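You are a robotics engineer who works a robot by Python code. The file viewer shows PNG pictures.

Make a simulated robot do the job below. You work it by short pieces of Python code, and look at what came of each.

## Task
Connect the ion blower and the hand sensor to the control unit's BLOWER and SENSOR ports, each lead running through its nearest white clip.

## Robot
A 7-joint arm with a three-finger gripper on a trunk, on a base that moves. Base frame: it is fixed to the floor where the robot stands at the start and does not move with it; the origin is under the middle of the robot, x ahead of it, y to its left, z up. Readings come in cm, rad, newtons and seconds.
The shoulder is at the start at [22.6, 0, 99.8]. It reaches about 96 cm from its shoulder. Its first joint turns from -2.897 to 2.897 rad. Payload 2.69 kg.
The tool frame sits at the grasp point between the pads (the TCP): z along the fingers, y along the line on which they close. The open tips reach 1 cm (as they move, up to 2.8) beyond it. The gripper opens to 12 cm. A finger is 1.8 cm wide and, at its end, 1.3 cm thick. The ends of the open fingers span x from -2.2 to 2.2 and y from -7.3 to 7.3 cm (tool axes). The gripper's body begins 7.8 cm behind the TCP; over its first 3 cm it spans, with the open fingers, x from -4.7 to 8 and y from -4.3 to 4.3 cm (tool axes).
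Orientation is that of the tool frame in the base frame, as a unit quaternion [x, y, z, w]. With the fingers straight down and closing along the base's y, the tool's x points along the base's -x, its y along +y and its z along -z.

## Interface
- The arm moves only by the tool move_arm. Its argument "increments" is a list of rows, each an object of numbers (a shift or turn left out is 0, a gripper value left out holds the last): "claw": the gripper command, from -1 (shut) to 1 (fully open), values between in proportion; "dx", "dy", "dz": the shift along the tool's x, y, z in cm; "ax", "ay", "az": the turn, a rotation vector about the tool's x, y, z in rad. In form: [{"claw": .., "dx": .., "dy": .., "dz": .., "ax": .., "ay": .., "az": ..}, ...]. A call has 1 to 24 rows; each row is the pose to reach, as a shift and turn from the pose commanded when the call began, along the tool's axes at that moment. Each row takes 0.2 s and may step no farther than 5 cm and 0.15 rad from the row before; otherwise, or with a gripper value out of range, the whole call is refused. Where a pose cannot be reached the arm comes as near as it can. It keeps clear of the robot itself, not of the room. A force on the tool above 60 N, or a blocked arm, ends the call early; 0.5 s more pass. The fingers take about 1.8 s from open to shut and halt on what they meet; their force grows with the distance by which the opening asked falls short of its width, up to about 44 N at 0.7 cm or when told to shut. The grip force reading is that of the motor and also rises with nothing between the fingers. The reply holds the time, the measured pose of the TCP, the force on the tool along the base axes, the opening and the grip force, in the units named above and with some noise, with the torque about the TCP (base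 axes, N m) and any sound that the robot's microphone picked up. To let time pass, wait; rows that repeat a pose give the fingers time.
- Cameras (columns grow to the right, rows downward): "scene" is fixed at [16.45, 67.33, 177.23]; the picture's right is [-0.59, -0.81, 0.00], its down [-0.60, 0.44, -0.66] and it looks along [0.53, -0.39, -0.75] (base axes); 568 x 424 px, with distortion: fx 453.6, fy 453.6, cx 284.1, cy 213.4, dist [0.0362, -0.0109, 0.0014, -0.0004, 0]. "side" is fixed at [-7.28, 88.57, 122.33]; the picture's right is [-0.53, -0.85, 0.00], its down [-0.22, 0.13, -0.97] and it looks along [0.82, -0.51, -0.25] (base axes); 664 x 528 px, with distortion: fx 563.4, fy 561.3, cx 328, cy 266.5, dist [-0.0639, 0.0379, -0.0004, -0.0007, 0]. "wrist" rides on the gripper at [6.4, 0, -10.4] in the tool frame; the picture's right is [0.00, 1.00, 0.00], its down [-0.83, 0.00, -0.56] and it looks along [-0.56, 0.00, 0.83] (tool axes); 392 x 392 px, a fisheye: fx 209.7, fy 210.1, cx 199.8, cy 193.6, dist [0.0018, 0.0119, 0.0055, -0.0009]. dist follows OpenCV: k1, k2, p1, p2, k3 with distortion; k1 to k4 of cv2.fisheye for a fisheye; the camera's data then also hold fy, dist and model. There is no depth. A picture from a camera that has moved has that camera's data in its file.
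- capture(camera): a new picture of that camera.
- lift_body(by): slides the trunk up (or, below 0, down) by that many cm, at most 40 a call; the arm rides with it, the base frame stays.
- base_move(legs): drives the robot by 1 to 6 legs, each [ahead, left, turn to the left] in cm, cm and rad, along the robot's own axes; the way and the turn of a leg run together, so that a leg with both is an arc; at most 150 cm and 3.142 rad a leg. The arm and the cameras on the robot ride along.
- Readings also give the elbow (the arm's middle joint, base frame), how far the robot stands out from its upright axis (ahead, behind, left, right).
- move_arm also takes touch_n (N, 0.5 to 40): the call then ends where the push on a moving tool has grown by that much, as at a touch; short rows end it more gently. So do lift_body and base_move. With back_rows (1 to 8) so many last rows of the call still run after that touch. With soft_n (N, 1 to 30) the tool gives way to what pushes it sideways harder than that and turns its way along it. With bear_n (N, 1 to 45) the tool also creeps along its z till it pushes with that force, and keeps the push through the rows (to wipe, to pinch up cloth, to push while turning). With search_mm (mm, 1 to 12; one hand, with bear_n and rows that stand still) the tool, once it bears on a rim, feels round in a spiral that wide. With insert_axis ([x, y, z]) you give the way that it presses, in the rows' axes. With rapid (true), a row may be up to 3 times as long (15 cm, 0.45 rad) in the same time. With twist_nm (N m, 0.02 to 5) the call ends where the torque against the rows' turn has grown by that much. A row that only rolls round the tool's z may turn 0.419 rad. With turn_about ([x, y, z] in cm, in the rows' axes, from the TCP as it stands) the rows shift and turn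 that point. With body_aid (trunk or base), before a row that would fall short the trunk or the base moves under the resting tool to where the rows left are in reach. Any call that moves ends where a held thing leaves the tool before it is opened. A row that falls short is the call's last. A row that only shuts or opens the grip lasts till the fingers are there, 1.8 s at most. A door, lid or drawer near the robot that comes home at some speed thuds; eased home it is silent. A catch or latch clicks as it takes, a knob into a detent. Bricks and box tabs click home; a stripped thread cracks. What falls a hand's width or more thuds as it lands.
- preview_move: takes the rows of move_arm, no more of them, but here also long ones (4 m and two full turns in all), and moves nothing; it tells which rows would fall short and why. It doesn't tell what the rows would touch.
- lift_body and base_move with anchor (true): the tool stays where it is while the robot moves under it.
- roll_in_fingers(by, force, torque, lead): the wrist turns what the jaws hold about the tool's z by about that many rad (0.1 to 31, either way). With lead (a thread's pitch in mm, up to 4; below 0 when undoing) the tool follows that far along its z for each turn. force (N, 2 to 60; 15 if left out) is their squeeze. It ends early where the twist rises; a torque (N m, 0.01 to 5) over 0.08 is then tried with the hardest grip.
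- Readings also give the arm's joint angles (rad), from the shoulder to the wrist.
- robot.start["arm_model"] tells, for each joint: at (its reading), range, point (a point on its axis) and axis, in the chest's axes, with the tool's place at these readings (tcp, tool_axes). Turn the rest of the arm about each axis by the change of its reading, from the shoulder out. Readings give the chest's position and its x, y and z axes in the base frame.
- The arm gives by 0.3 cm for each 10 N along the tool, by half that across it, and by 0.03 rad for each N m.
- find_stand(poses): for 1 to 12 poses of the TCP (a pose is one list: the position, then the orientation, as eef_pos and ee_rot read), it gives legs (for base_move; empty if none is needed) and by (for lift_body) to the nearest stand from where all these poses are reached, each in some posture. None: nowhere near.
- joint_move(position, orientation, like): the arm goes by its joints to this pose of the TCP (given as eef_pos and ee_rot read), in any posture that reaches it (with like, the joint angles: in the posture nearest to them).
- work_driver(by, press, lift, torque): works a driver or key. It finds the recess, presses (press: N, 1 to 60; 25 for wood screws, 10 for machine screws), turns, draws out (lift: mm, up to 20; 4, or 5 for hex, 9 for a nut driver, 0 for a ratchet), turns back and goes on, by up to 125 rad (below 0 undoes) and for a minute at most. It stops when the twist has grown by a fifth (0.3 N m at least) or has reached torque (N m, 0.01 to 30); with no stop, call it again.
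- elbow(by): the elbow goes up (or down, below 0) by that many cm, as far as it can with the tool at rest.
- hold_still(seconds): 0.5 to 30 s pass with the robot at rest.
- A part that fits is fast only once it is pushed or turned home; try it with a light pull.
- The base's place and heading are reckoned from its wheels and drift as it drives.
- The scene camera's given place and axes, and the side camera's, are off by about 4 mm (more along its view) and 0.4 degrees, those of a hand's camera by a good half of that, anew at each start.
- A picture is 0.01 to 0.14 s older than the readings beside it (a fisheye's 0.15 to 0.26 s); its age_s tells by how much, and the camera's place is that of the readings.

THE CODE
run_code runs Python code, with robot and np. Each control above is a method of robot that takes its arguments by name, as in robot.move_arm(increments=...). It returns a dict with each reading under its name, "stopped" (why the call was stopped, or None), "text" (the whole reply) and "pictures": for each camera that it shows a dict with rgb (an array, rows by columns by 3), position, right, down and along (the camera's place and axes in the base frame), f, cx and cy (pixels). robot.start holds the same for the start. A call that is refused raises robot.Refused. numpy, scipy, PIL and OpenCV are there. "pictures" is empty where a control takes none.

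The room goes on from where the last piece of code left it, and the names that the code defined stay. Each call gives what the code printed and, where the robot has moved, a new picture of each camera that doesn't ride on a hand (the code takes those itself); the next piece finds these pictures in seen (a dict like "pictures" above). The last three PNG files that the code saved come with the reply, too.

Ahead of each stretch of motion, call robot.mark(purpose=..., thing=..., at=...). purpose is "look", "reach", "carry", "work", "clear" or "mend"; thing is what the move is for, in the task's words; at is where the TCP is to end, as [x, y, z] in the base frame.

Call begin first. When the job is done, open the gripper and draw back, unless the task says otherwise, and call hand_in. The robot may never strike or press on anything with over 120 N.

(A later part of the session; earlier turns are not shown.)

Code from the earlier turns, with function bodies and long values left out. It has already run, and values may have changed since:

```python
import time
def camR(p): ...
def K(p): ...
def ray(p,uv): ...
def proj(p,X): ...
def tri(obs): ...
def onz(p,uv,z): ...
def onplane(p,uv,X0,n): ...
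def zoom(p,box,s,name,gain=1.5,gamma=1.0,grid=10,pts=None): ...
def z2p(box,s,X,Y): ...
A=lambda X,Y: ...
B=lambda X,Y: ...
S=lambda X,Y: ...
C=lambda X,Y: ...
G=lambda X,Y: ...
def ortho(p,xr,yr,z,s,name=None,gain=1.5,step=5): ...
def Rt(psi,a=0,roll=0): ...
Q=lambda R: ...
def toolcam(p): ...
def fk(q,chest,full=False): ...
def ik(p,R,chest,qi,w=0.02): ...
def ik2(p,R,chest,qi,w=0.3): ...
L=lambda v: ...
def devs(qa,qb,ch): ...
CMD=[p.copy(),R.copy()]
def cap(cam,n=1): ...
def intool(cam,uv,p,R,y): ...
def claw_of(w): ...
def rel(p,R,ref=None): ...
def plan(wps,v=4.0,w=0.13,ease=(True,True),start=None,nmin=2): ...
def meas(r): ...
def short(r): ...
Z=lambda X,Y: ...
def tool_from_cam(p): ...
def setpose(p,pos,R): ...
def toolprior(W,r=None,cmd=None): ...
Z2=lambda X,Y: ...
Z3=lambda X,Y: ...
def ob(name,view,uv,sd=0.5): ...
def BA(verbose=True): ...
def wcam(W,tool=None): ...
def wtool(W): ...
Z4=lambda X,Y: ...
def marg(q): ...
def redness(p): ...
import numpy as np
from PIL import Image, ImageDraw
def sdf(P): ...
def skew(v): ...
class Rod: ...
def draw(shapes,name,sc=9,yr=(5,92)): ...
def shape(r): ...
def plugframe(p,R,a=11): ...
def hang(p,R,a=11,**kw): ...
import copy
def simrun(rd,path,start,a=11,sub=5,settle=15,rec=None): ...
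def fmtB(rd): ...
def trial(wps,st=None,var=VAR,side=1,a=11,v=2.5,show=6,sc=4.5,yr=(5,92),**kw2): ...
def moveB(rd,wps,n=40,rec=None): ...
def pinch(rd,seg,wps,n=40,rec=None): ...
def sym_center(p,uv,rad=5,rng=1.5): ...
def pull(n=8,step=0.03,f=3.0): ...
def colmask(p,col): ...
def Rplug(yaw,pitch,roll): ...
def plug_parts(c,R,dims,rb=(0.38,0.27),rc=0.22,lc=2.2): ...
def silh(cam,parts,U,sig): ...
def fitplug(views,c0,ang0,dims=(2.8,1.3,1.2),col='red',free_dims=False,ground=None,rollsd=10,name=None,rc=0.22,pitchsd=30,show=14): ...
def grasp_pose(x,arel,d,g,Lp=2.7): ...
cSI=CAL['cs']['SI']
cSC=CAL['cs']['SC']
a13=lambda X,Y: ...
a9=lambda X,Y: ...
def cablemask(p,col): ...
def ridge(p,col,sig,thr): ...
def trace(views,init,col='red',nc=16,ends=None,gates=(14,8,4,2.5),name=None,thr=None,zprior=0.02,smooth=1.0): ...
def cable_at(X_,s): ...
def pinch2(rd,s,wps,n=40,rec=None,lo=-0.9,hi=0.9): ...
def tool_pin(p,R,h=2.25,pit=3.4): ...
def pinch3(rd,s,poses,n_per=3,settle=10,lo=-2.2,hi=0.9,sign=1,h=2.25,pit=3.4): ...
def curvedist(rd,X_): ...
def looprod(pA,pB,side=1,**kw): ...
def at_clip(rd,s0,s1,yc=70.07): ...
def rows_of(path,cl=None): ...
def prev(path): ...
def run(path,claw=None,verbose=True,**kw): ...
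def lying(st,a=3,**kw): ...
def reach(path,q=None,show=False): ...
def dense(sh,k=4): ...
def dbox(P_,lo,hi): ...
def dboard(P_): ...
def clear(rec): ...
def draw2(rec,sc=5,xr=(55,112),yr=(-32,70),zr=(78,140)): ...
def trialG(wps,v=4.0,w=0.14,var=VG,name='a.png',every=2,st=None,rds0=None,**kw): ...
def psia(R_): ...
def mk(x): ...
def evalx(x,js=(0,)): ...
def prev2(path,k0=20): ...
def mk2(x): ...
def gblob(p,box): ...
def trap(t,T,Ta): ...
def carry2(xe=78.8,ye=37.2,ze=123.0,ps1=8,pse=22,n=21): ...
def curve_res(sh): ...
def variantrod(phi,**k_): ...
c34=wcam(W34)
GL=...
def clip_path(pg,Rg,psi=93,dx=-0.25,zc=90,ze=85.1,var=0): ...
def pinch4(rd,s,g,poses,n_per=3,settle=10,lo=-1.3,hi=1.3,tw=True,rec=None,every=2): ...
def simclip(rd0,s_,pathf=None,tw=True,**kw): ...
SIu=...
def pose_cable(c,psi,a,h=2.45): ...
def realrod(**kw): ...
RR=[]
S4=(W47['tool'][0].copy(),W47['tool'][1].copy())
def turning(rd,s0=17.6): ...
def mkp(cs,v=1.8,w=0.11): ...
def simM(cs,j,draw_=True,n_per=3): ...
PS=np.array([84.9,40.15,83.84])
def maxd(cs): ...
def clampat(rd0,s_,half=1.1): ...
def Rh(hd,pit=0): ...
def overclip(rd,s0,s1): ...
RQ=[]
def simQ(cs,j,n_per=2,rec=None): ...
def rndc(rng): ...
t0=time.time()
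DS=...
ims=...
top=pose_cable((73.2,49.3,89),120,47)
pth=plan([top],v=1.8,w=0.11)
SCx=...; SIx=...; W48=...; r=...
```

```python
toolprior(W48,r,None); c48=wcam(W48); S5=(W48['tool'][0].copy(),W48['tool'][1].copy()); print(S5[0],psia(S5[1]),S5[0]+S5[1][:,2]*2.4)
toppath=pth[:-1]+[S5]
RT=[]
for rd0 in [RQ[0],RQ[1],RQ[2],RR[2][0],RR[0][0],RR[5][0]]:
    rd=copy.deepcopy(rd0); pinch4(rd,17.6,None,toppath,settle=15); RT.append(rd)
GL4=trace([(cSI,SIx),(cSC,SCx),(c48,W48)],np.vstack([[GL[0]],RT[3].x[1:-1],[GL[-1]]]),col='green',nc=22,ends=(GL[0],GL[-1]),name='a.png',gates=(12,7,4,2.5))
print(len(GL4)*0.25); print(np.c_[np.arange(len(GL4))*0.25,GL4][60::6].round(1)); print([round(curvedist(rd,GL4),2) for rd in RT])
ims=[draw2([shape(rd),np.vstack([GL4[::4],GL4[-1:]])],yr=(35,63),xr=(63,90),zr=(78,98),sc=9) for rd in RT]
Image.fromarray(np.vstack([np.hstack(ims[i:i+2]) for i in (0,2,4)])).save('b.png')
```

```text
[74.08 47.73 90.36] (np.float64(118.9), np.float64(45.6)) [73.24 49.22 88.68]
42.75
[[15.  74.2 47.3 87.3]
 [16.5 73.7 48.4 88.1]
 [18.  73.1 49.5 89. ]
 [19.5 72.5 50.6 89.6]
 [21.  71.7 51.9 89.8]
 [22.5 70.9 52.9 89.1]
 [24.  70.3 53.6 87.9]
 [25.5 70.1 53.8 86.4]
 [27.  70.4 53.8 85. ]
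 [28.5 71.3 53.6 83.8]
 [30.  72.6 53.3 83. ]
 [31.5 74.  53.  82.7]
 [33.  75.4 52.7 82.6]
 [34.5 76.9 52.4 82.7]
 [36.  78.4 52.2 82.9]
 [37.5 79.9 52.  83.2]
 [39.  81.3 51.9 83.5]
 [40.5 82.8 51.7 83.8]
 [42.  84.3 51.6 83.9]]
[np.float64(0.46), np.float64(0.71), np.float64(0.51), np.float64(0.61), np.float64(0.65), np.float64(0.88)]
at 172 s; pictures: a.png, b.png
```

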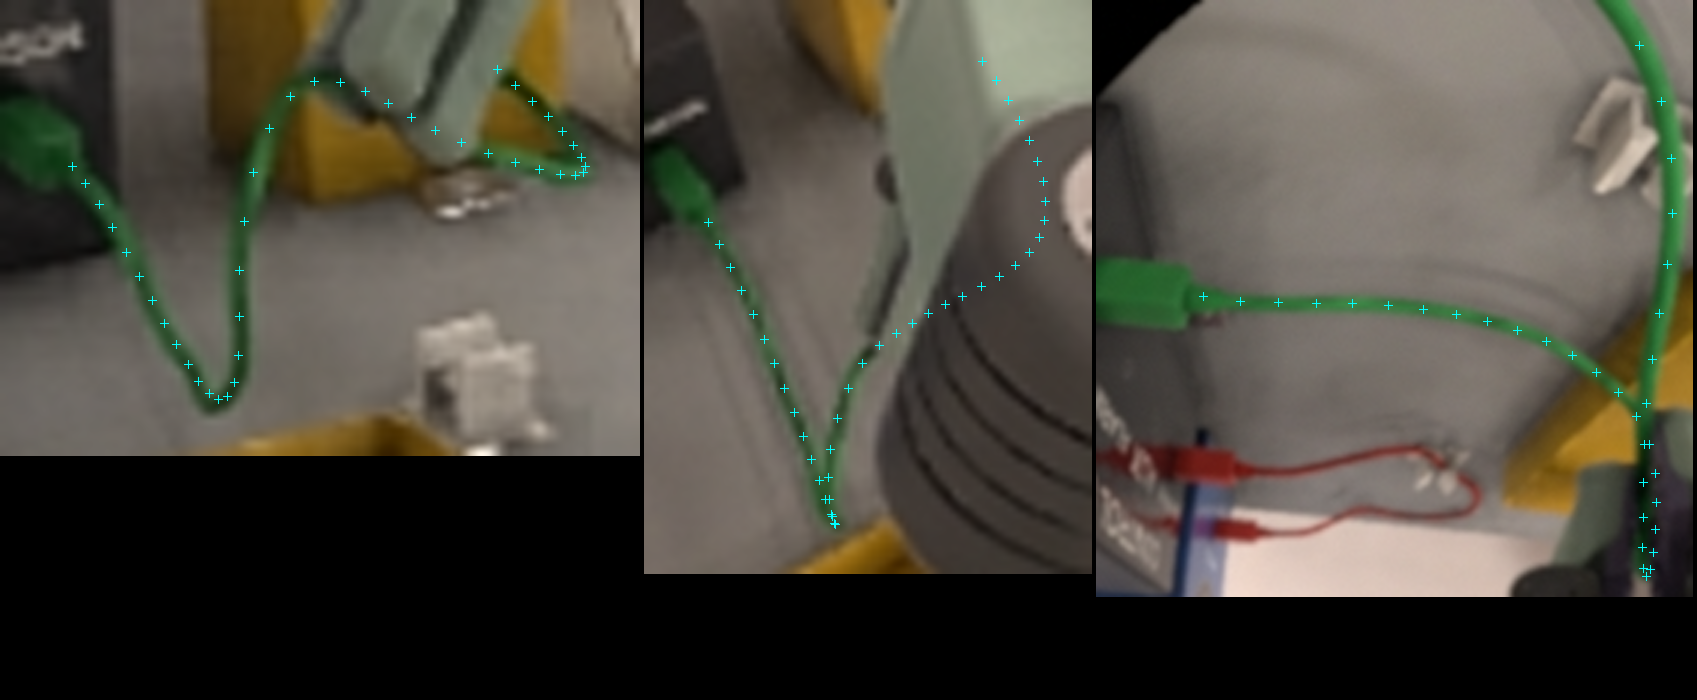

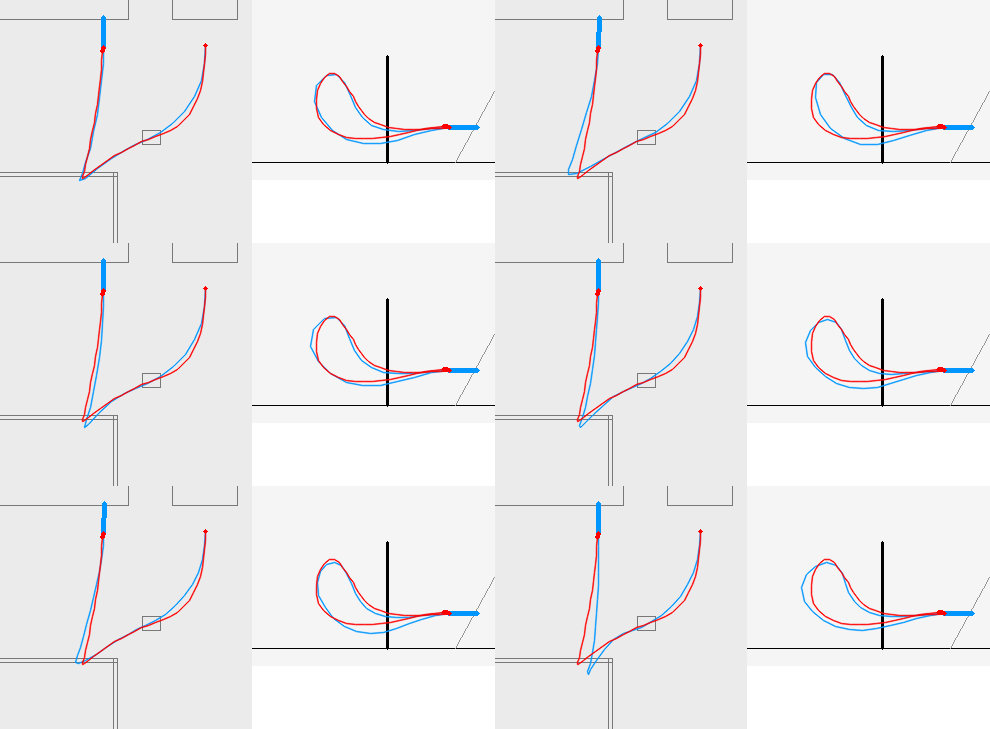

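```python
hvC=pose_cable((74.55,49.7,82.9),89,7)
def mkd(cs,v=1.6,w=0.1): return plan([pose_cable(c[:3],c[3],c[4]) for c in cs]+[hvC],v=v,w=w,start=S5)
lowC=[pose_cable((74.55,49.7,z_),89,8) for z_ in (82.3,81.7,81.2,80.7)]
DD={'G':[(72.2,49.2,85.8,118,30)],'H':[(72.5,47.8,85.3,115,38),(73.3,48.6,83.8,102,20)],'I':[(73.6,49.0,85.2,105,35)]}
ims=[]
for k,cs in DD.items():
    path=mkd(cs); print(k,len(path),end=' '); prev(path); row=[]
    for j,rd0 in enumerate(RT):
        rd=copy.deepcopy(rd0); rec=[shape(rd)]; pinch4(rd,17.6,None,path,n_per=2,settle=8,rec=rec,every=3); t1_=round(turning(rd)); far=rd.x[int(24/rd.l):]; x1=far[:,0].min().round(1)
        pinch4(rd,17.6,None,lowC,n_per=2,settle=8,rec=rec,every=9); far=rd.x[int(24/rd.l):]
        print('   ',j,t1_,x1,round(turning(rd)),far[:,0].min().round(1),far[:,1].max().round(1),far[:,2].max().round(1),overclip(rd,11,17))
        if j in (0,2): row.append(draw2(rec,yr=(35,63),xr=(63,90),zr=(78,98),sc=9))
    ims.append(np.hstack(row))
Image.fromarray(np.vstack(ims)).save('a.png')
```

```text
G 11 every row is in reach
    0 -112 71.4 267 70.7 53.8 87.1 [[74.41, 74.42, 74.62], [81.2, 81.43, 81.69]]
    1 -110 72.5 264 71.5 54.6 88.2 [[74.48, 74.5, 74.7], [81.2, 81.42, 81.68]]
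    2 -114 71.2 -115 71.3 58.5 83.8 [[74.47, 74.51, 74.74], [80.66, 80.62, 80.69]]
    3 -105 71.3 272 70.3 53.1 87.1 [[74.39, 74.4, 74.59], [81.37, 81.65, 81.94]]
    4 -104 71.6 267 70.9 54.1 88.1 [[74.46, 74.48, 74.66], [81.37, 81.64, 81.92]]
    5 -96 69.9 -102 70.1 56.6 83.8 [[74.28, 74.28, 74.49], [80.96, 81.08, 81.23]]
H 11 every row is in reach
    0 -106 70.9 267 70.7 53.8 87.1 [[74.41, 74.42, 74.62], [81.2, 81.43, 81.69]]
    1 -110 72.5 264 71.5 54.6 88.2 [[74.48, 74.5, 74.7], [81.2, 81.42, 81.68]]
    2 -106 70.7 -115 71.3 58.5 83.8 [[74.47, 74.52, 74.74], [80.66, 80.62, 80.69]]
    3 -98 70.6 -100 70.8 56.9 83.8 [[74.34, 74.38, 74.62], [80.55, 80.5, 80.55]]
    4 -104 71.5 267 70.9 54.1 88.1 [[74.46, 74.48, 74.66], [81.37, 81.64, 81.92]]
    5 -96 69.9 -102 70.2 56.6 83.8 [[74.28, 74.28, 74.49], [80.96, 81.08, 81.23]]
I 11 every row is in reach
    0 -102 70.4 -101 70.9 55.3 83.9 [[74.35, 74.34, 74.54], [81.0, 81.1, 81.22]]
    1 -110 72.4 264 71.5 54.6 88.2 [[74.48, 74.5, 74.7], [81.2, 81.42, 81.68]]
    2 -99 70.4 -98 71.0 54.1 84.3 [[74.37, 74.36, 74.56], [81.17, 81.36, 81.56]]
    3 -95 69.9 -98 70.1 54.8 84.6 [[74.26, 74.26, 74.47], [80.91, 80.99, 81.11]]
    4 -104 71.4 267 70.9 54.1 88.1 [[74.46, 74.48, 74.66], [81.37, 81.64, 81.92]]
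    5 273 69.7 273 70.1 51.9 83.8 [[74.29, 74.29, 74.5], [80.97, 81.07, 81.22]]
at 172 s; pictures: scene, side, a.png
```

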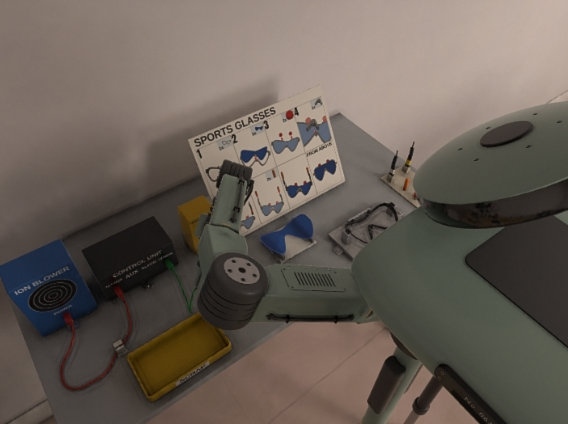

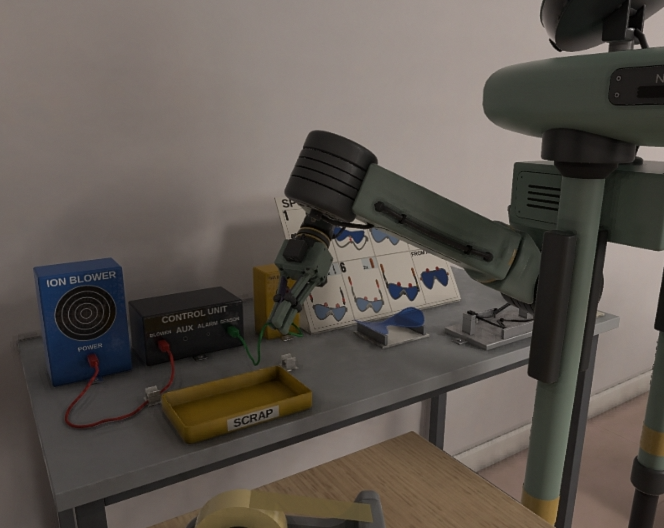

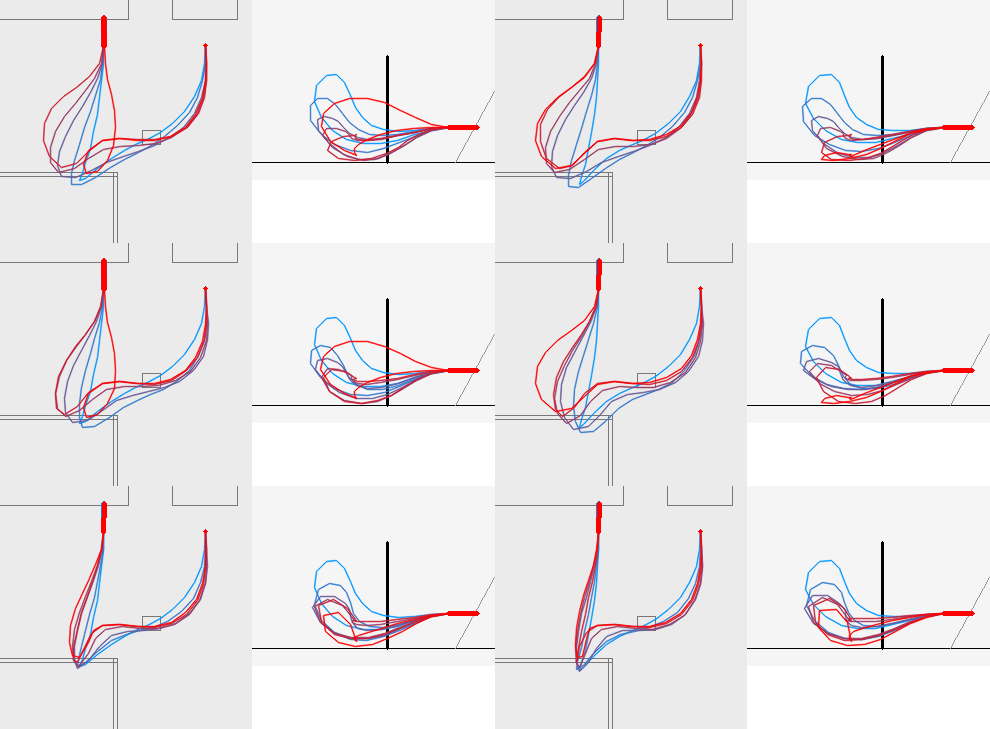

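```python
pth=mkd([(72.3,48.9,85.7,117,31)])
# the commanded pose is still the top pose; rows are taken from it
print(CMD[0],psia(CMD[1]))
if prev(pth):
    robot.mark(purpose='mend',thing='green lead: back over the right clip',at=L(hvC[0]))
    r=run(pth+[pth[-1]]*2,-1)
    W49=cap('wrist',8); toolprior(W49,r,None); print(W49['tool'][0],psia(W49['tool'][1]))
    SIy=cap('side',8); SCy=cap('scene',8)
    zoom(W49,(0,0,392,392),2,'a.png',1.8,grid=50); zoom(SIy,(180,290,340,410),6,'b.png',1.8,grid=10)
    ortho(wcam(W49),(70,82),(39,53),82.4,70,'c.png',gain=1.6,step=1);
```

```text
[74.1  47.75 90.67] (np.float64(120.0), np.float64(47.0))
every row is in reach
t 174.5 pos [74.76, 49.18, 84.96] F [0.1, 0.3, -0.2] T [0.02, 0.02, 0.0] w 0.27 gf 43.9 q [-1.735, 1.703, 1.424, 2.073, -1.667, -1.66, -1.874] stopped: None
   > mean force: [-0.52, 0.23, 0.2]
   > joints allow a turn about the tool's z of: [4.887, -1.047]
   elbow [39.43, 56.0, 105.42] err to last row [ 0.22 -0.22 -0.37] [-1.41 -0.1  -1.2 ]
[74.68 49.2  85.01] (np.float64(87.9), np.float64(5.6))
at 175 s; pictures: scene, side, a.png, b.png, c.png
```

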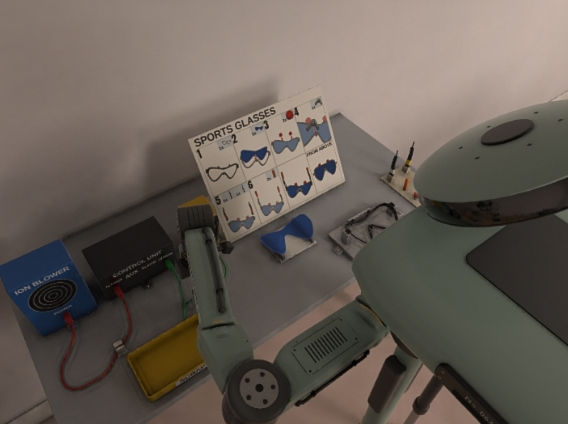

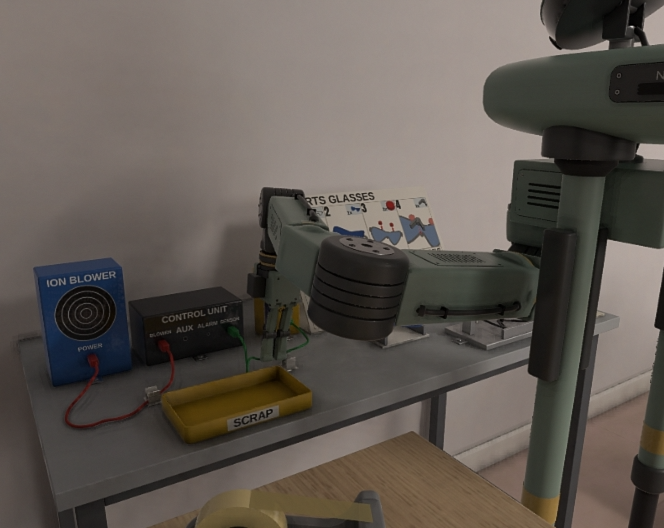

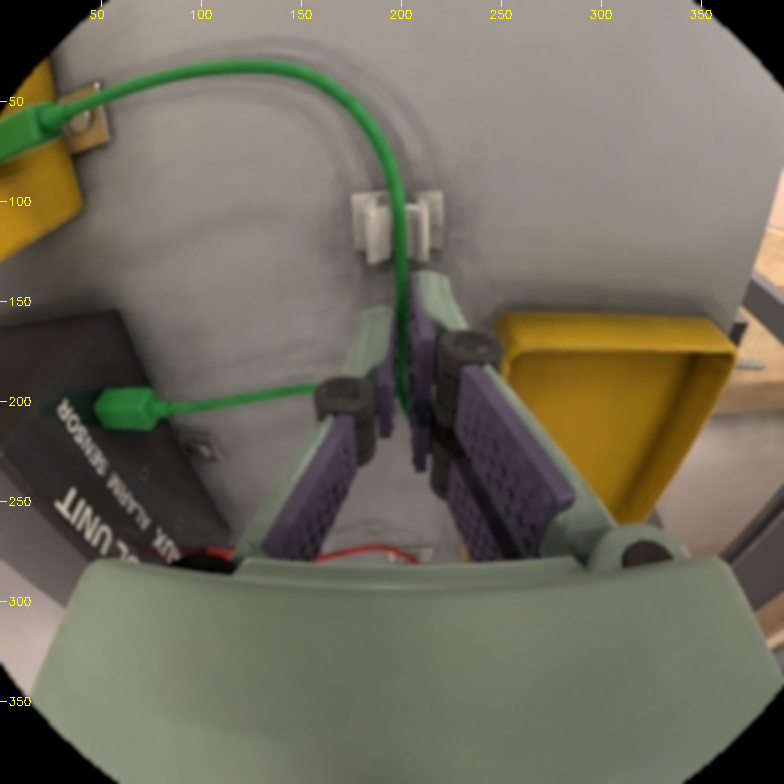

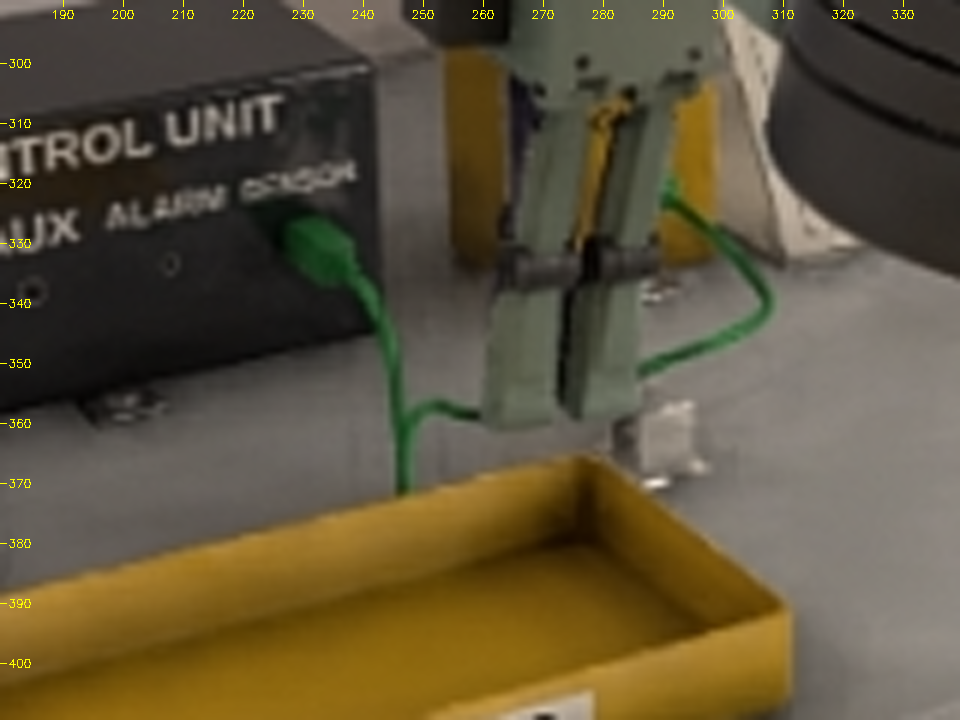

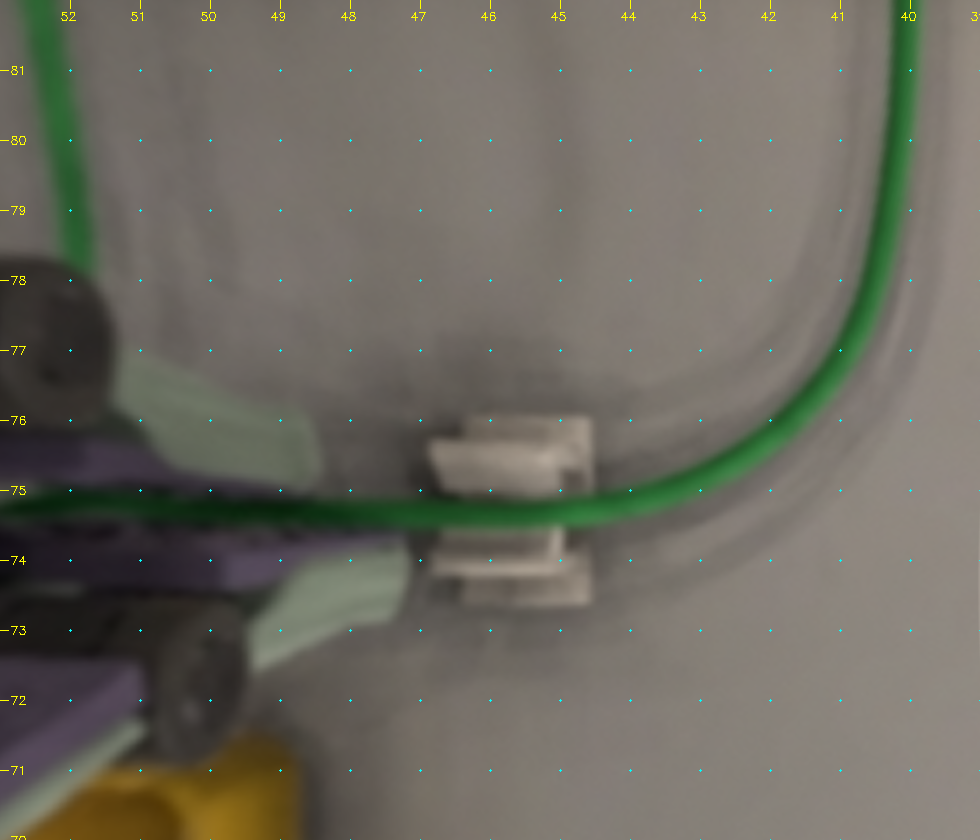

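```python
c49=wcam(W49); CMD[0],CMD[1]=W49['tool'][0].copy(),W49['tool'][1].copy()
init=np.array([(84.9,40.15,83.84),(81,40.2,83.6),(77.6,40.7,83.4),(75.6,42.6,83.2),(74.7,45.8,83),(74.7,48,82.8),(74.7,50,82.6),(74.6,52,82.7),(73.6,53.8,83.3),(72,54.8,82.9),(71.4,55.2,81.5),(72.4,55,80.4),(75,54.3,80.4),(78,53.2,81.5),(81,52,83.1),(84.9,51.45,83.84)])
GL5=trace([(cSI,SIy),(cSC,SCy),(c49,W49)],init,col='green',nc=24,ends=(GL[0],GL[-1]),name='a.png',gates=(6,4,2.5))
print(len(GL5)*0.25); print(np.c_[np.arange(len(GL5))*0.25,GL5][32::4].round(2))
zoom(SIy,(270,335,315,378),20,'b.png',1.8,grid=5)
zoom(SIu,(272,345,305,378),24,'c.png',1.8,grid=5,pts=proj(cSI,np.array([(74.76+dx_,46.95,z_) for dx_,z_ in ((1,81.9),(-1,81.9),(0.25,81.3),(-0.25,81.3),(0.8,80.25),(-0.8,80.25))])))
```

```text
38.75
[[ 8.   77.01 40.9  83.22]
 [ 9.   76.18 41.45 83.22]
 [10.   75.52 42.2  83.22]
 [11.   75.06 43.09 83.2 ]
 [12.   74.79 44.05 83.16]
 [13.   74.66 45.04 83.11]
 [14.   74.63 46.03 83.06]
 [15.   74.64 47.03 83.02]
 [16.   74.67 48.03 83.01]
 [17.   74.7  49.03 83.02]
 [18.   74.74 50.03 83.04]
 [19.   74.76 51.03 83.07]
 [20.   74.73 52.03 83.09]
 [21.   74.64 53.03 83.07]
 [22.   74.44 53.99 82.92]
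 [23.   74.09 54.84 82.55]
 [24.   73.65 55.39 81.85]
 [25.   73.33 55.46 80.92]
 [26.   73.64 54.96 80.19]
 [27.   74.42 54.35 80.12]
 [28.   75.25 53.85 80.33]
 [29.   76.09 53.41 80.65]
 [30.   76.94 53.03 81.03]
 [31.   77.79 52.7  81.43]
 [32.   78.66 52.41 81.84]
 [33.   79.55 52.17 82.23]
 [34.   80.44 51.98 82.62]
 [35.   81.35 51.82 83.02]
 [36.   82.27 51.71 83.4 ]
 [37.   83.22 51.62 83.69]
 [38.   84.2  51.52 83.84]]
at 175 s; pictures: a.png, b.png, c.png
```

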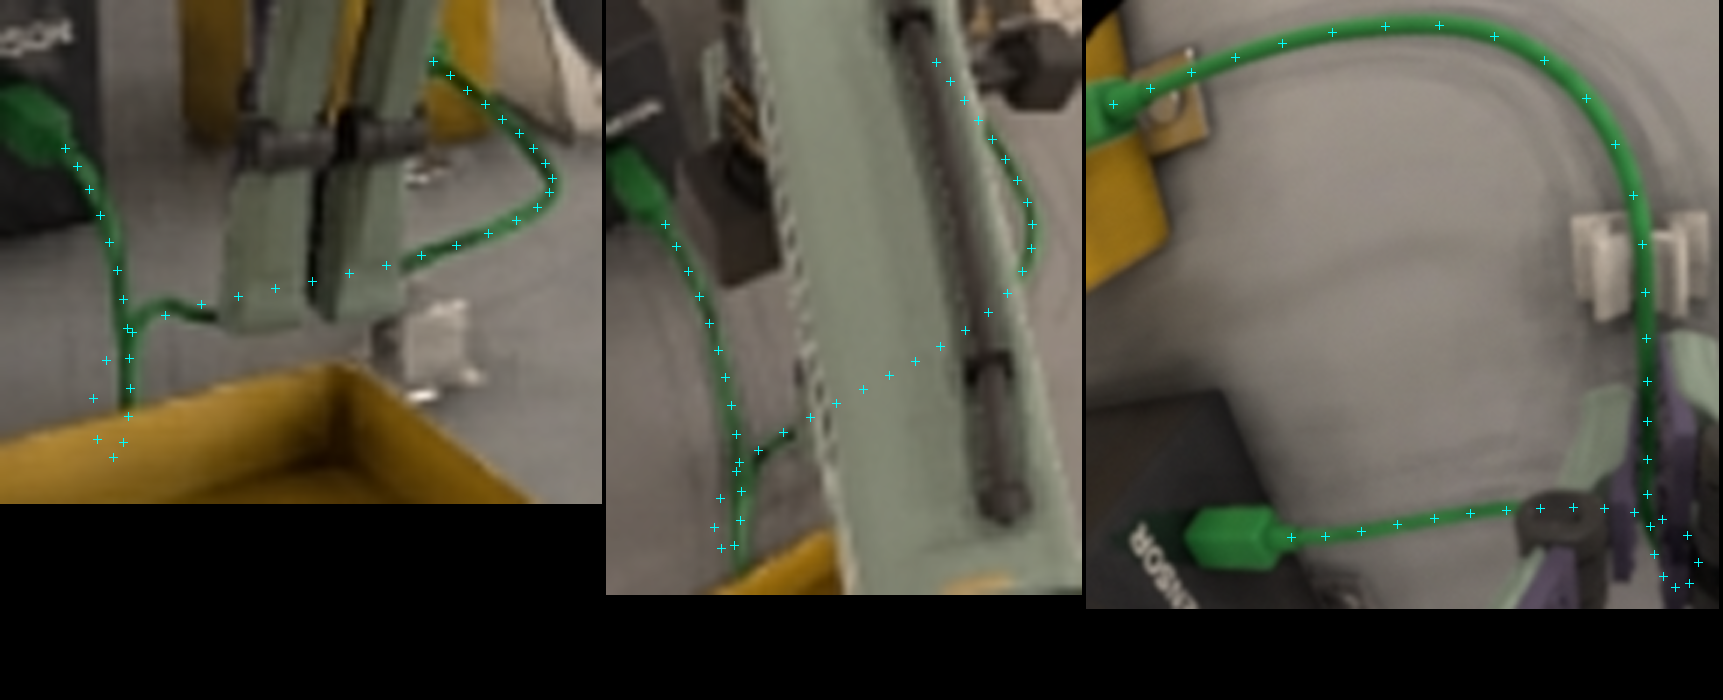

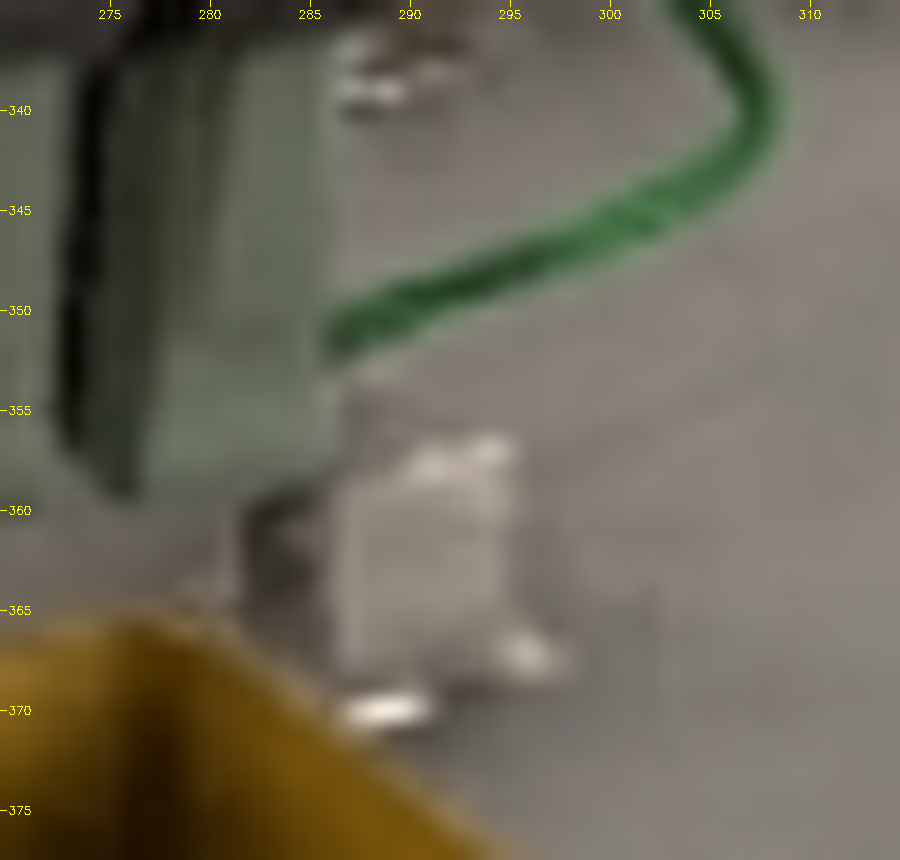

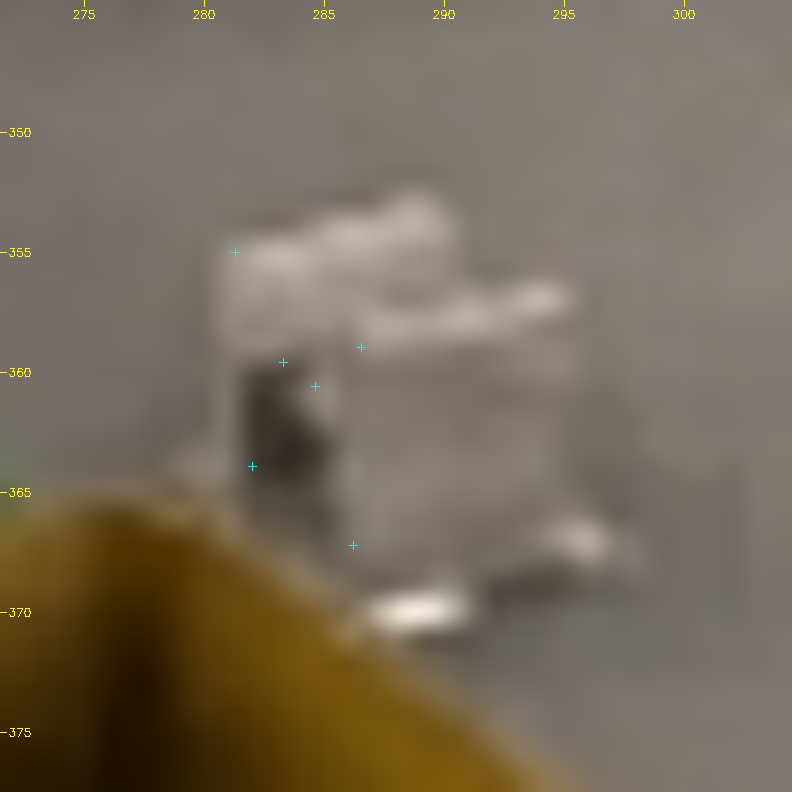

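```python
def sigrod(lam=4.6,gj=0.75,N=24,Ls=18.5):
    rd=Rod(side=1,Lc=Ls,N=N,lam=lam,gj=gj,Wp=1e-4); rd.th0[:]=0; rd.q=np.array([np.eye(3)]*(N+1)); R0=np.diag([-1.,-1,1]); rd.p0=PS.copy(); rd.R0=R0; rd.R,rd.x,_=rd.fk(rd.q)
    rd.rad[rd.seg==N]=-5; rd.step(rd.p0,R0,contact=False); return rd
def setclamp(rd,pose,h,p0,s_=17.6,n=12,k=60.):
    sa=(rd.seg+rd.loc[:,0]/rd.l)*rd.l; idx=np.where((abs(sa-s_)<0.85)&(rd.seg<rd.N))[0]; off=sa[idx]-s_
    loc=np.c_[-off*np.cos(np.radians(p0)),0*off,h+off*np.sin(np.radians(p0))]; tg=pose[0]+loc@pose[1].T; cur=rd.P[idx].copy()
    for j in range(1,n+6):
        rd.pins=[(i,x,k) for i,x in zip(idx,cur+(tg-cur)*min(1,j/n))]; rd.step(rd.p0,rd.R0,contact=False)
    return rd
def prof(rd,ys=(47,46,45,43)):
    D=dense(rd.x[rd.N//2-2:],6); D=D[np.argsort(D[:,1])]; return np.round([np.interp(ys,D[:,1],D[:,0]),np.interp(ys,D[:,1],D[:,2])],2).tolist()
print('seen',np.round([np.interp((47,46,45,43),GL5[36:72,1],GL5[36:72,k]) for k in (0,2)],2).tolist())
def pose_corner(x,yc,psi,a,zc=80.05):
    R_=Rt(psi,a); return (np.array([x,yc,zc])-R_@[2.2,0,2.8],R_)
for h,p0 in ((2.35,12),(2.35,16),(2.2,10)):
    rd=sigrod(); setclamp(rd,(np.array([67.96,42.56,82.85]),Rt(147,0)),h,p0); setclamp(rd,W49['tool'],h,p0); print(h,p0,'now',prof(rd))
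    for a_ in (6,15,22,30):
        ps=pose_corner(74.7,47.3+1.87*np.tan(np.radians(a_)),88,a_); r2=setclamp(copy.deepcopy(rd),ps,h,p0); print('   ',a_,ps[0].round(2),prof(r2))
```

```text
seen [[74.64, 74.63, 74.67, 75.1], [83.03, 83.06, 83.11, 83.21]]
2.35 12 now [[74.6, 74.61, 74.71, 75.36], [82.69, 82.54, 82.33, 81.94]]
    6 [74.77 49.39 83.06] [[74.74, 74.81, 74.99, 75.76], [80.79, 80.71, 80.64, 80.64]]
    15 [74.75 49.2  83.32] [[74.78, 74.9, 75.14, 76.06], [80.73, 80.56, 80.44, 80.43]]
    22 [74.73 49.05 83.47] [[74.82, 75.0, 75.28, 76.32], [80.65, 80.43, 80.27, 80.29]]
    30 [74.72 48.88 83.57] [[74.9, 75.14, 75.49, 76.67], [80.52, 80.26, 80.09, 80.19]]
2.35 16 now [[74.59, 74.6, 74.68, 75.31], [82.84, 82.73, 82.56, 82.19]]
    6 [74.77 49.39 83.06] [[74.72, 74.79, 74.95, 75.69], [80.94, 80.9, 80.85, 80.87]]
    15 [74.75 49.2  83.32] [[74.76, 74.87, 75.08, 75.96], [80.89, 80.75, 80.64, 80.63]]
    22 [74.73 49.05 83.47] [[74.79, 74.95, 75.21, 76.2], [80.81, 80.62, 80.47, 80.46]]
    30 [74.72 48.88 83.57] [[74.87, 75.07, 75.4, 76.52], [80.69, 80.44, 80.27, 80.32]]
2.2 10 now [[74.6, 74.61, 74.71, 75.37], [82.77, 82.58, 82.35, 81.92]]
    6 [74.77 49.39 83.06] [[74.74, 74.81, 74.99, 75.76], [80.85, 80.75, 80.65, 80.62]]
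    15 [74.75 49.2  83.32] [[74.77, 74.9, 75.14, 76.05], [80.79, 80.6, 80.45, 80.41]]
    22 [74.73 49.05 83.47] [[74.81, 74.99, 75.27, 76.31], [80.7, 80.46, 80.28, 80.27]]
    30 [74.72 48.88 83.57] [[74.89, 75.12, 75.47, 76.65], [80.57, 80.28, 80.09, 80.15]]
at 175 s; pictures: none, as the robot has not moved
```

```python
for lam_,h,p0 in ((7,2.35,13),(10,2.35,11),(7,2.2,10)):
    rd=sigrod(lam=lam_); setclamp(rd,(np.array([67.96,42.56,82.85]),Rt(147,0)),h,p0,k=300.); setclamp(rd,W49['tool'],h,p0,k=300.); print(lam_,h,p0,'now',prof(rd))
    for a_ in (6,15,22,30):
        ps=pose_corner(74.65,47.3+1.87*np.tan(np.radians(a_)),86,a_); r2=setclamp(copy.deepcopy(rd),ps,h,p0,k=300.); print('   ',a_,ps[0].round(2),prof(r2))
```

```text
7 2.35 13 now [[74.57, 74.56, 74.61, 75.14], [82.89, 82.9, 82.88, 82.85]]
    6 [74.78 49.39 83.06] [[74.66, 74.68, 74.81, 75.49], [80.99, 81.07, 81.18, 81.5]]
    15 [74.75 49.2  83.32] [[74.67, 74.74, 74.91, 75.7], [80.94, 80.93, 80.95, 81.21]]
    22 [74.72 49.04 83.47] [[74.7, 74.81, 75.02, 75.92], [80.86, 80.79, 80.77, 81.01]]
    30 [74.69 48.88 83.57] [[74.75, 74.92, 75.19, 76.22], [80.74, 80.61, 80.56, 80.81]]
10 2.35 11 now [[74.57, 74.55, 74.6, 75.12], [82.85, 82.9, 82.94, 83.03]]
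    6 [74.78 49.39 83.06] [[74.65, 74.67, 74.79, 75.47], [80.97, 81.08, 81.24, 81.68]]
    15 [74.75 49.2  83.32] [[74.67, 74.73, 74.89, 75.67], [80.92, 80.94, 81.02, 81.39]]
    22 [74.72 49.04 83.47] [[74.69, 74.79, 75.0, 75.87], [80.85, 80.81, 80.85, 81.19]]
    30 [74.69 48.88 83.57] [[74.75, 74.9, 75.16, 76.16], [80.74, 80.64, 80.64, 80.99]]
7 2.2 10 now [[74.57, 74.56, 74.61, 75.14], [82.92, 82.88, 82.84, 82.75]]
    6 [74.78 49.39 83.06] [[74.66, 74.68, 74.81, 75.49], [81.01, 81.06, 81.12, 81.4]]
    15 [74.75 49.2  83.32] [[74.67, 74.74, 74.92, 75.7], [80.96, 80.9, 80.9, 81.12]]
    22 [74.72 49.04 83.47] [[74.7, 74.81, 75.03, 75.92], [80.87, 80.76, 80.72, 80.92]]
    30 [74.69 48.88 83.57] [[74.75, 74.92, 75.19, 76.22], [80.74, 80.58, 80.5, 80.72]]
at 175 s; pictures: none, as the robot has not moved
```

```python
rd=sigrod(lam=8); setclamp(rd,(np.array([67.96,42.56,82.85]),Rt(147,0)),2.25,13,k=300.); setclamp(rd,W49['tool'],2.25,13,k=300.); print('now',prof(rd))
for ps_,x_ in ((86,74.65),(83,74.58),(80,74.52),(78,74.48)):
    for zc,a_,yc in ((80.9,20,48.05),(80.12,24,48.15)):
        ps=pose_corner(x_,yc,ps_,a_,zc); r2=setclamp(copy.deepcopy(rd),ps,2.25,13,k=300.); print(ps_,x_,zc,ps[0].round(2),prof(r2))
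```

```text
now [[74.57, 74.55, 74.6, 75.12], [83.0, 83.04, 83.05, 83.07]]
86 74.65 80.9 [74.73 49.16 84.28] [[74.65, 74.72, 74.89, 75.69], [81.81, 81.72, 81.68, 81.78]]
86 74.65 80.12 [74.71 49.02 83.57] [[74.69, 74.79, 75.0, 75.89], [81.02, 80.94, 80.93, 81.16]]
83 74.58 80.9 [74.72 49.15 84.28] [[74.57, 74.64, 74.82, 75.66], [81.82, 81.74, 81.7, 81.81]]
83 74.58 80.12 [74.69 49.01 83.57] [[74.61, 74.71, 74.93, 75.85], [81.03, 80.96, 80.95, 81.21]]
80 74.52 80.9 [74.71 49.14 84.28] [[74.51, 74.57, 74.75, 75.63], [81.83, 81.75, 81.72, 81.85]]
80 74.52 80.12 [74.67 49.01 83.57] [[74.54, 74.64, 74.86, 75.82], [81.04, 80.98, 80.98, 81.25]]
78 74.48 80.9 [74.71 49.14 84.28] [[74.47, 74.52, 74.71, 75.61], [81.83, 81.76, 81.74, 81.87]]
78 74.48 80.12 [74.66 49.   83.57] [[74.5, 74.59, 74.82, 75.81], [81.05, 80.99, 81.0, 81.27]]
at 175 s; pictures: none, as the robot has not moved
```

```python
print('corner now',CMD[0]+CMD[1]@[2.2,0,2.8])
ks=[(74.59,47.6,81.75,87,7),(74.58,47.66,81.2,86.5,8),(74.57,47.68,80.75,86,9.5),(74.57,47.72,80.4,86,11),(74.57,47.8,80.2,85.5,14),(74.56,47.95,80.14,85,18),(74.56,48.08,80.12,84.5,22),(74.56,48.16,80.12,84,24)]
pth=[pose_corner(x_,y_,ps_,a_,z_) for x_,y_,z_,ps_,a_ in ks]
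if prev(pth):
    robot.mark(purpose='work',thing='green lead into the right clip',at=L(pth[-1][0]))
    r=run(pth+[pth[-1]]*2,-1,touch_n=4)
    W50=cap('wrist',8); toolprior(W50,r,None if r['stopped'] else CMD); print(W50['tool'][0],psia(W50['tool'][1]))
    SIz=cap('side',8); SCz=cap('scene',8)
    zoom(W50,(140,60,260,190),8,'a.png',1.6,grid=10); zoom(SIz,(220,310,330,390),9,'b.png',1.8,grid=10)
    ortho(wcam(W50),(70,82),(39,53),81.2,70,'c.png',gain=1.6,step=1);
```

```text
corner now [74.61 47.29 82.01]
every row is in reach
t 176.7 pos [74.64, 49.02, 83.49] F [0.4, -1.1, -0.1] T [0.02, 0.0, -0.05] w 0.27 gf 43.6 q [-1.688, 1.796, 1.525, 2.255, -1.398, -1.649, -2.03] stopped: None
   > mean force: [-0.38, -0.1, -0.23]
   > joints allow a turn about the tool's z of: [3.142, -1.047]
   elbow [41.58, 55.68, 108.17] err to last row [-0.01 -0.01 -0.08] [ 0.11 -0.16  0.08]
[74.65 49.05 83.5 ] (np.float64(84.2), np.float64(24.0))
at 177 s; pictures: scene, side, a.png, b.png, c.png
```

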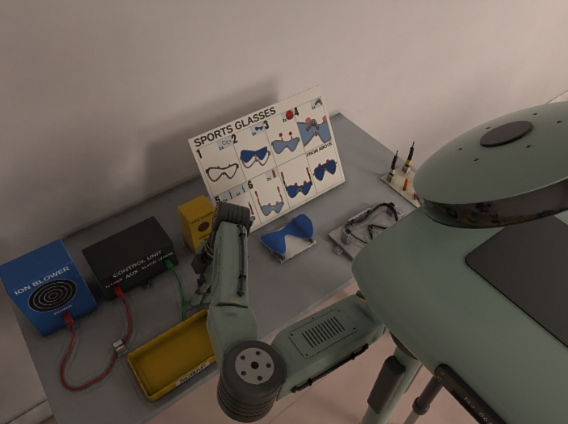

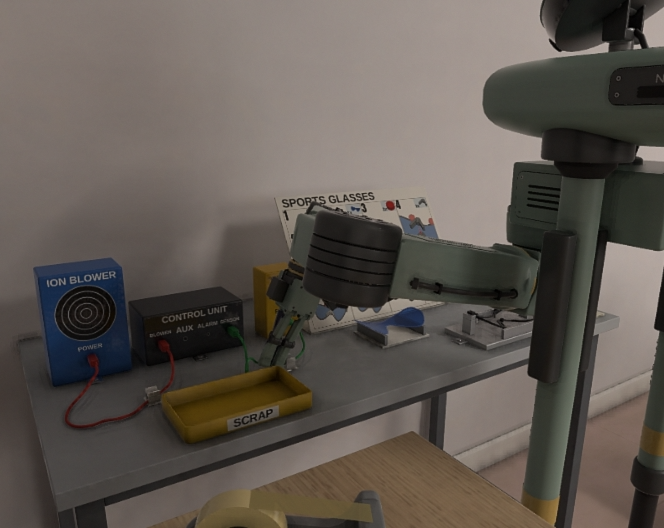

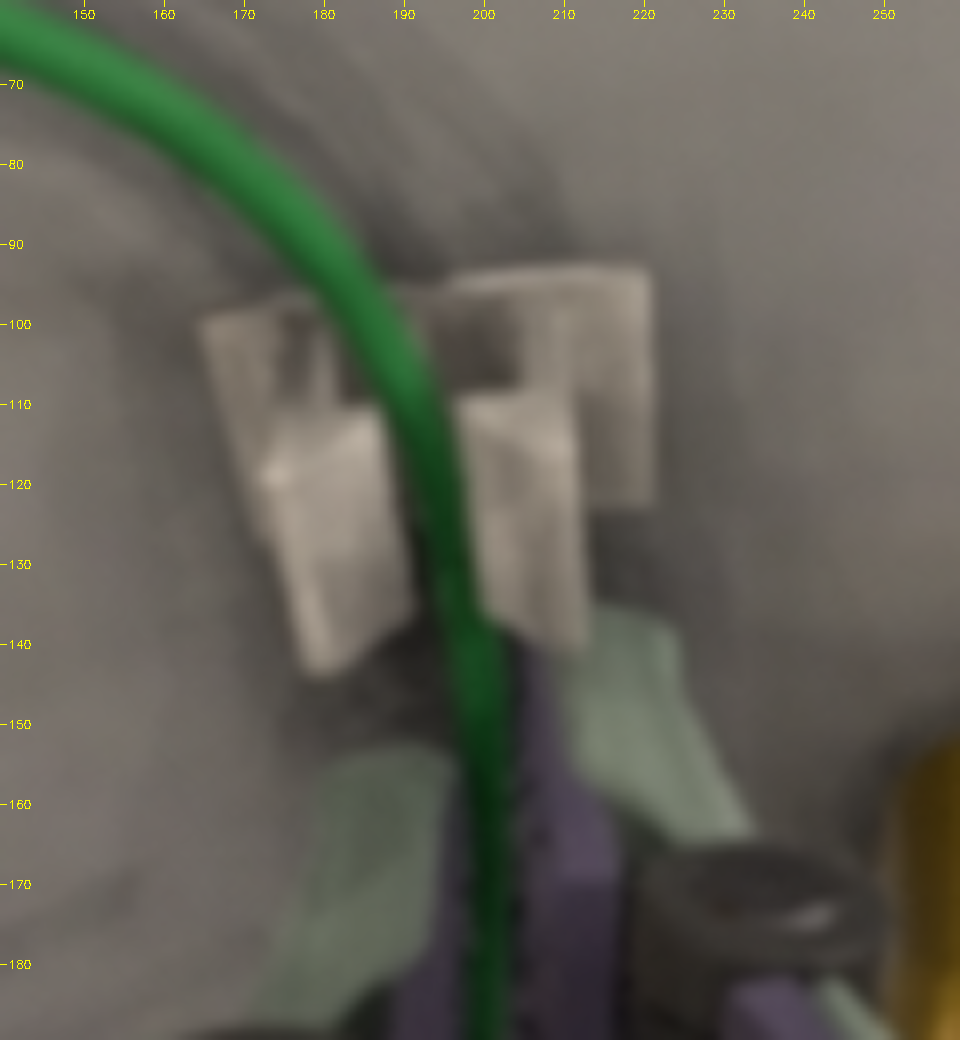

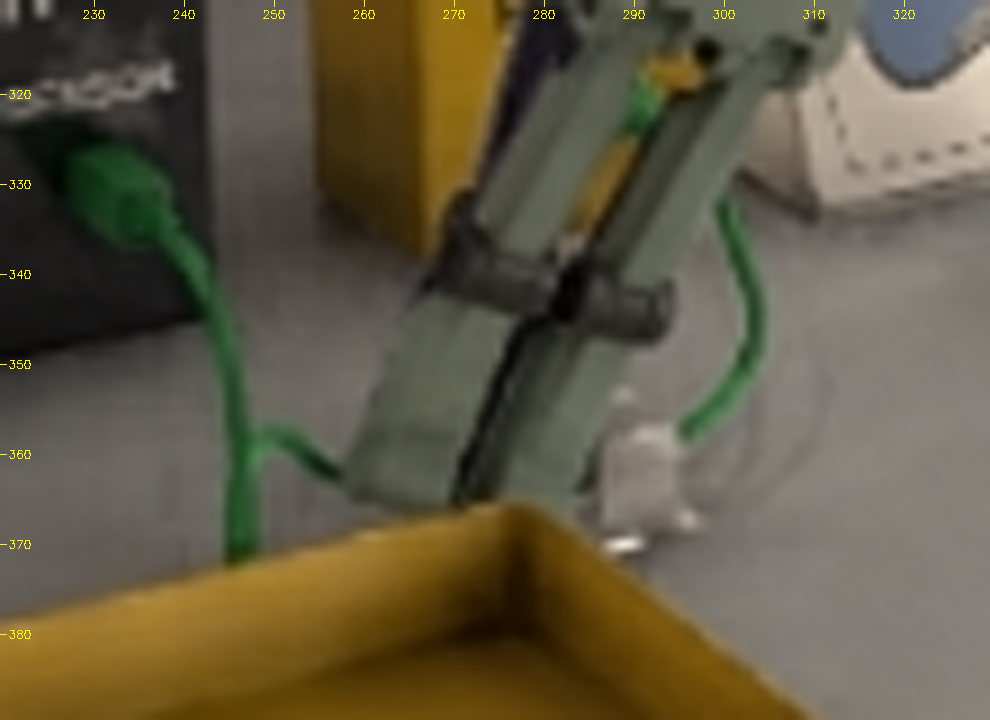

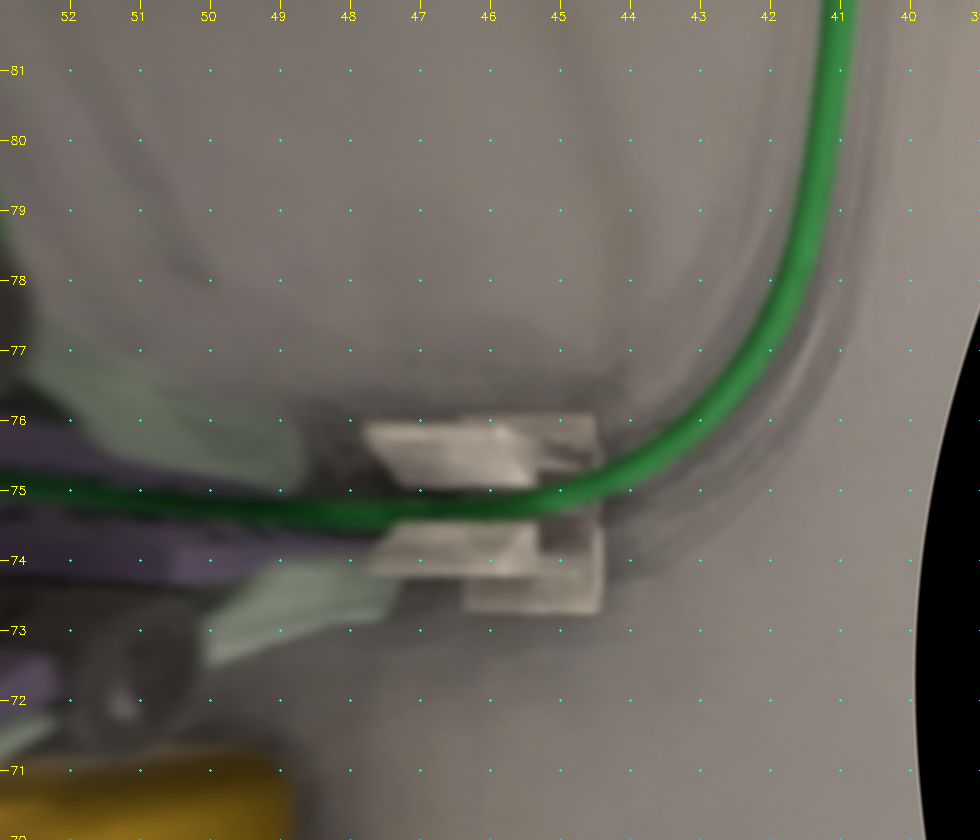

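```python
c50=wcam(W50)
wp=np.array([(150,69),(165,77),(176,86),(184.5,97),(190,109),(193.5,120)])
WD=dense(np.c_[wp,np.zeros(len(wp))],30)[:,:2]
for v in [(295.8,357.6),(298.5,355),(301.5,351.8),(303.2,347)]:
    best=min(((np.abs(np.concatenate(tri([(c50,u),(cSI,v)])[1])).sum(),tuple(u)) for u in WD)); print(v,np.round(best[1],0),round(best[0],1),tri([(c50,best[1]),(cSI,v)])[0].round(2))
# clip corners seen in this wrist picture against the earlier top view
for nm,u50,u34 in [('neck far R',(187.5,110.5),(113,63.5)),('neck near R',(196.8,109.5),(113,56.8)),('neck far L',(191.5,136),(136.8,61.5)),('neck near L',(200,136.5),(136.5,54.5)),('top far R',(173,118),(110.5,73.5)),('top near R',(211.5,115),(108.3,47))]:
    X_,e_=tri([(c50,u50),(c34,u34)]); print(nm,X_.round(2),np.round(e_,1).tolist())
zoom(W50,(170,90,225,150),16,'a.png',2.2,gamma=0.7,grid=5)
```

```text
(295.8, 357.6) [181.  93.] 0.0 [75.2  44.35 81.  ]
(298.5, 355) [173.  84.] 0.0 [75.47 43.65 81.24]
(301.5, 351.8) [150.  69.] 1.7 [76.31 42.6  81.34]
(303.2, 347) [168.  79.] 0.0 [75.37 42.71 82.62]
neck far R [75.02 45.21 81.43] [[-0.8, 0.0], [0.0, -0.6]]
neck near R [74.54 45.23 81.39] [[-0.7, 0.0], [0.0, -0.5]]
neck far L [75.05 47.   81.45] [[-0.9, 0.0], [0.1, -0.7]]
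neck near L [74.56 47.02 81.53] [[-0.7, 0.0], [0.0, -0.6]]
top far R [75.72 45.19 81.99] [[-0.7, 0.0], [0.1, -0.5]]
top near R [73.81 45.18 82.03] [[-0.8, -0.0], [-0.0, -0.5]]
at 177 s; pictures: a.png
```

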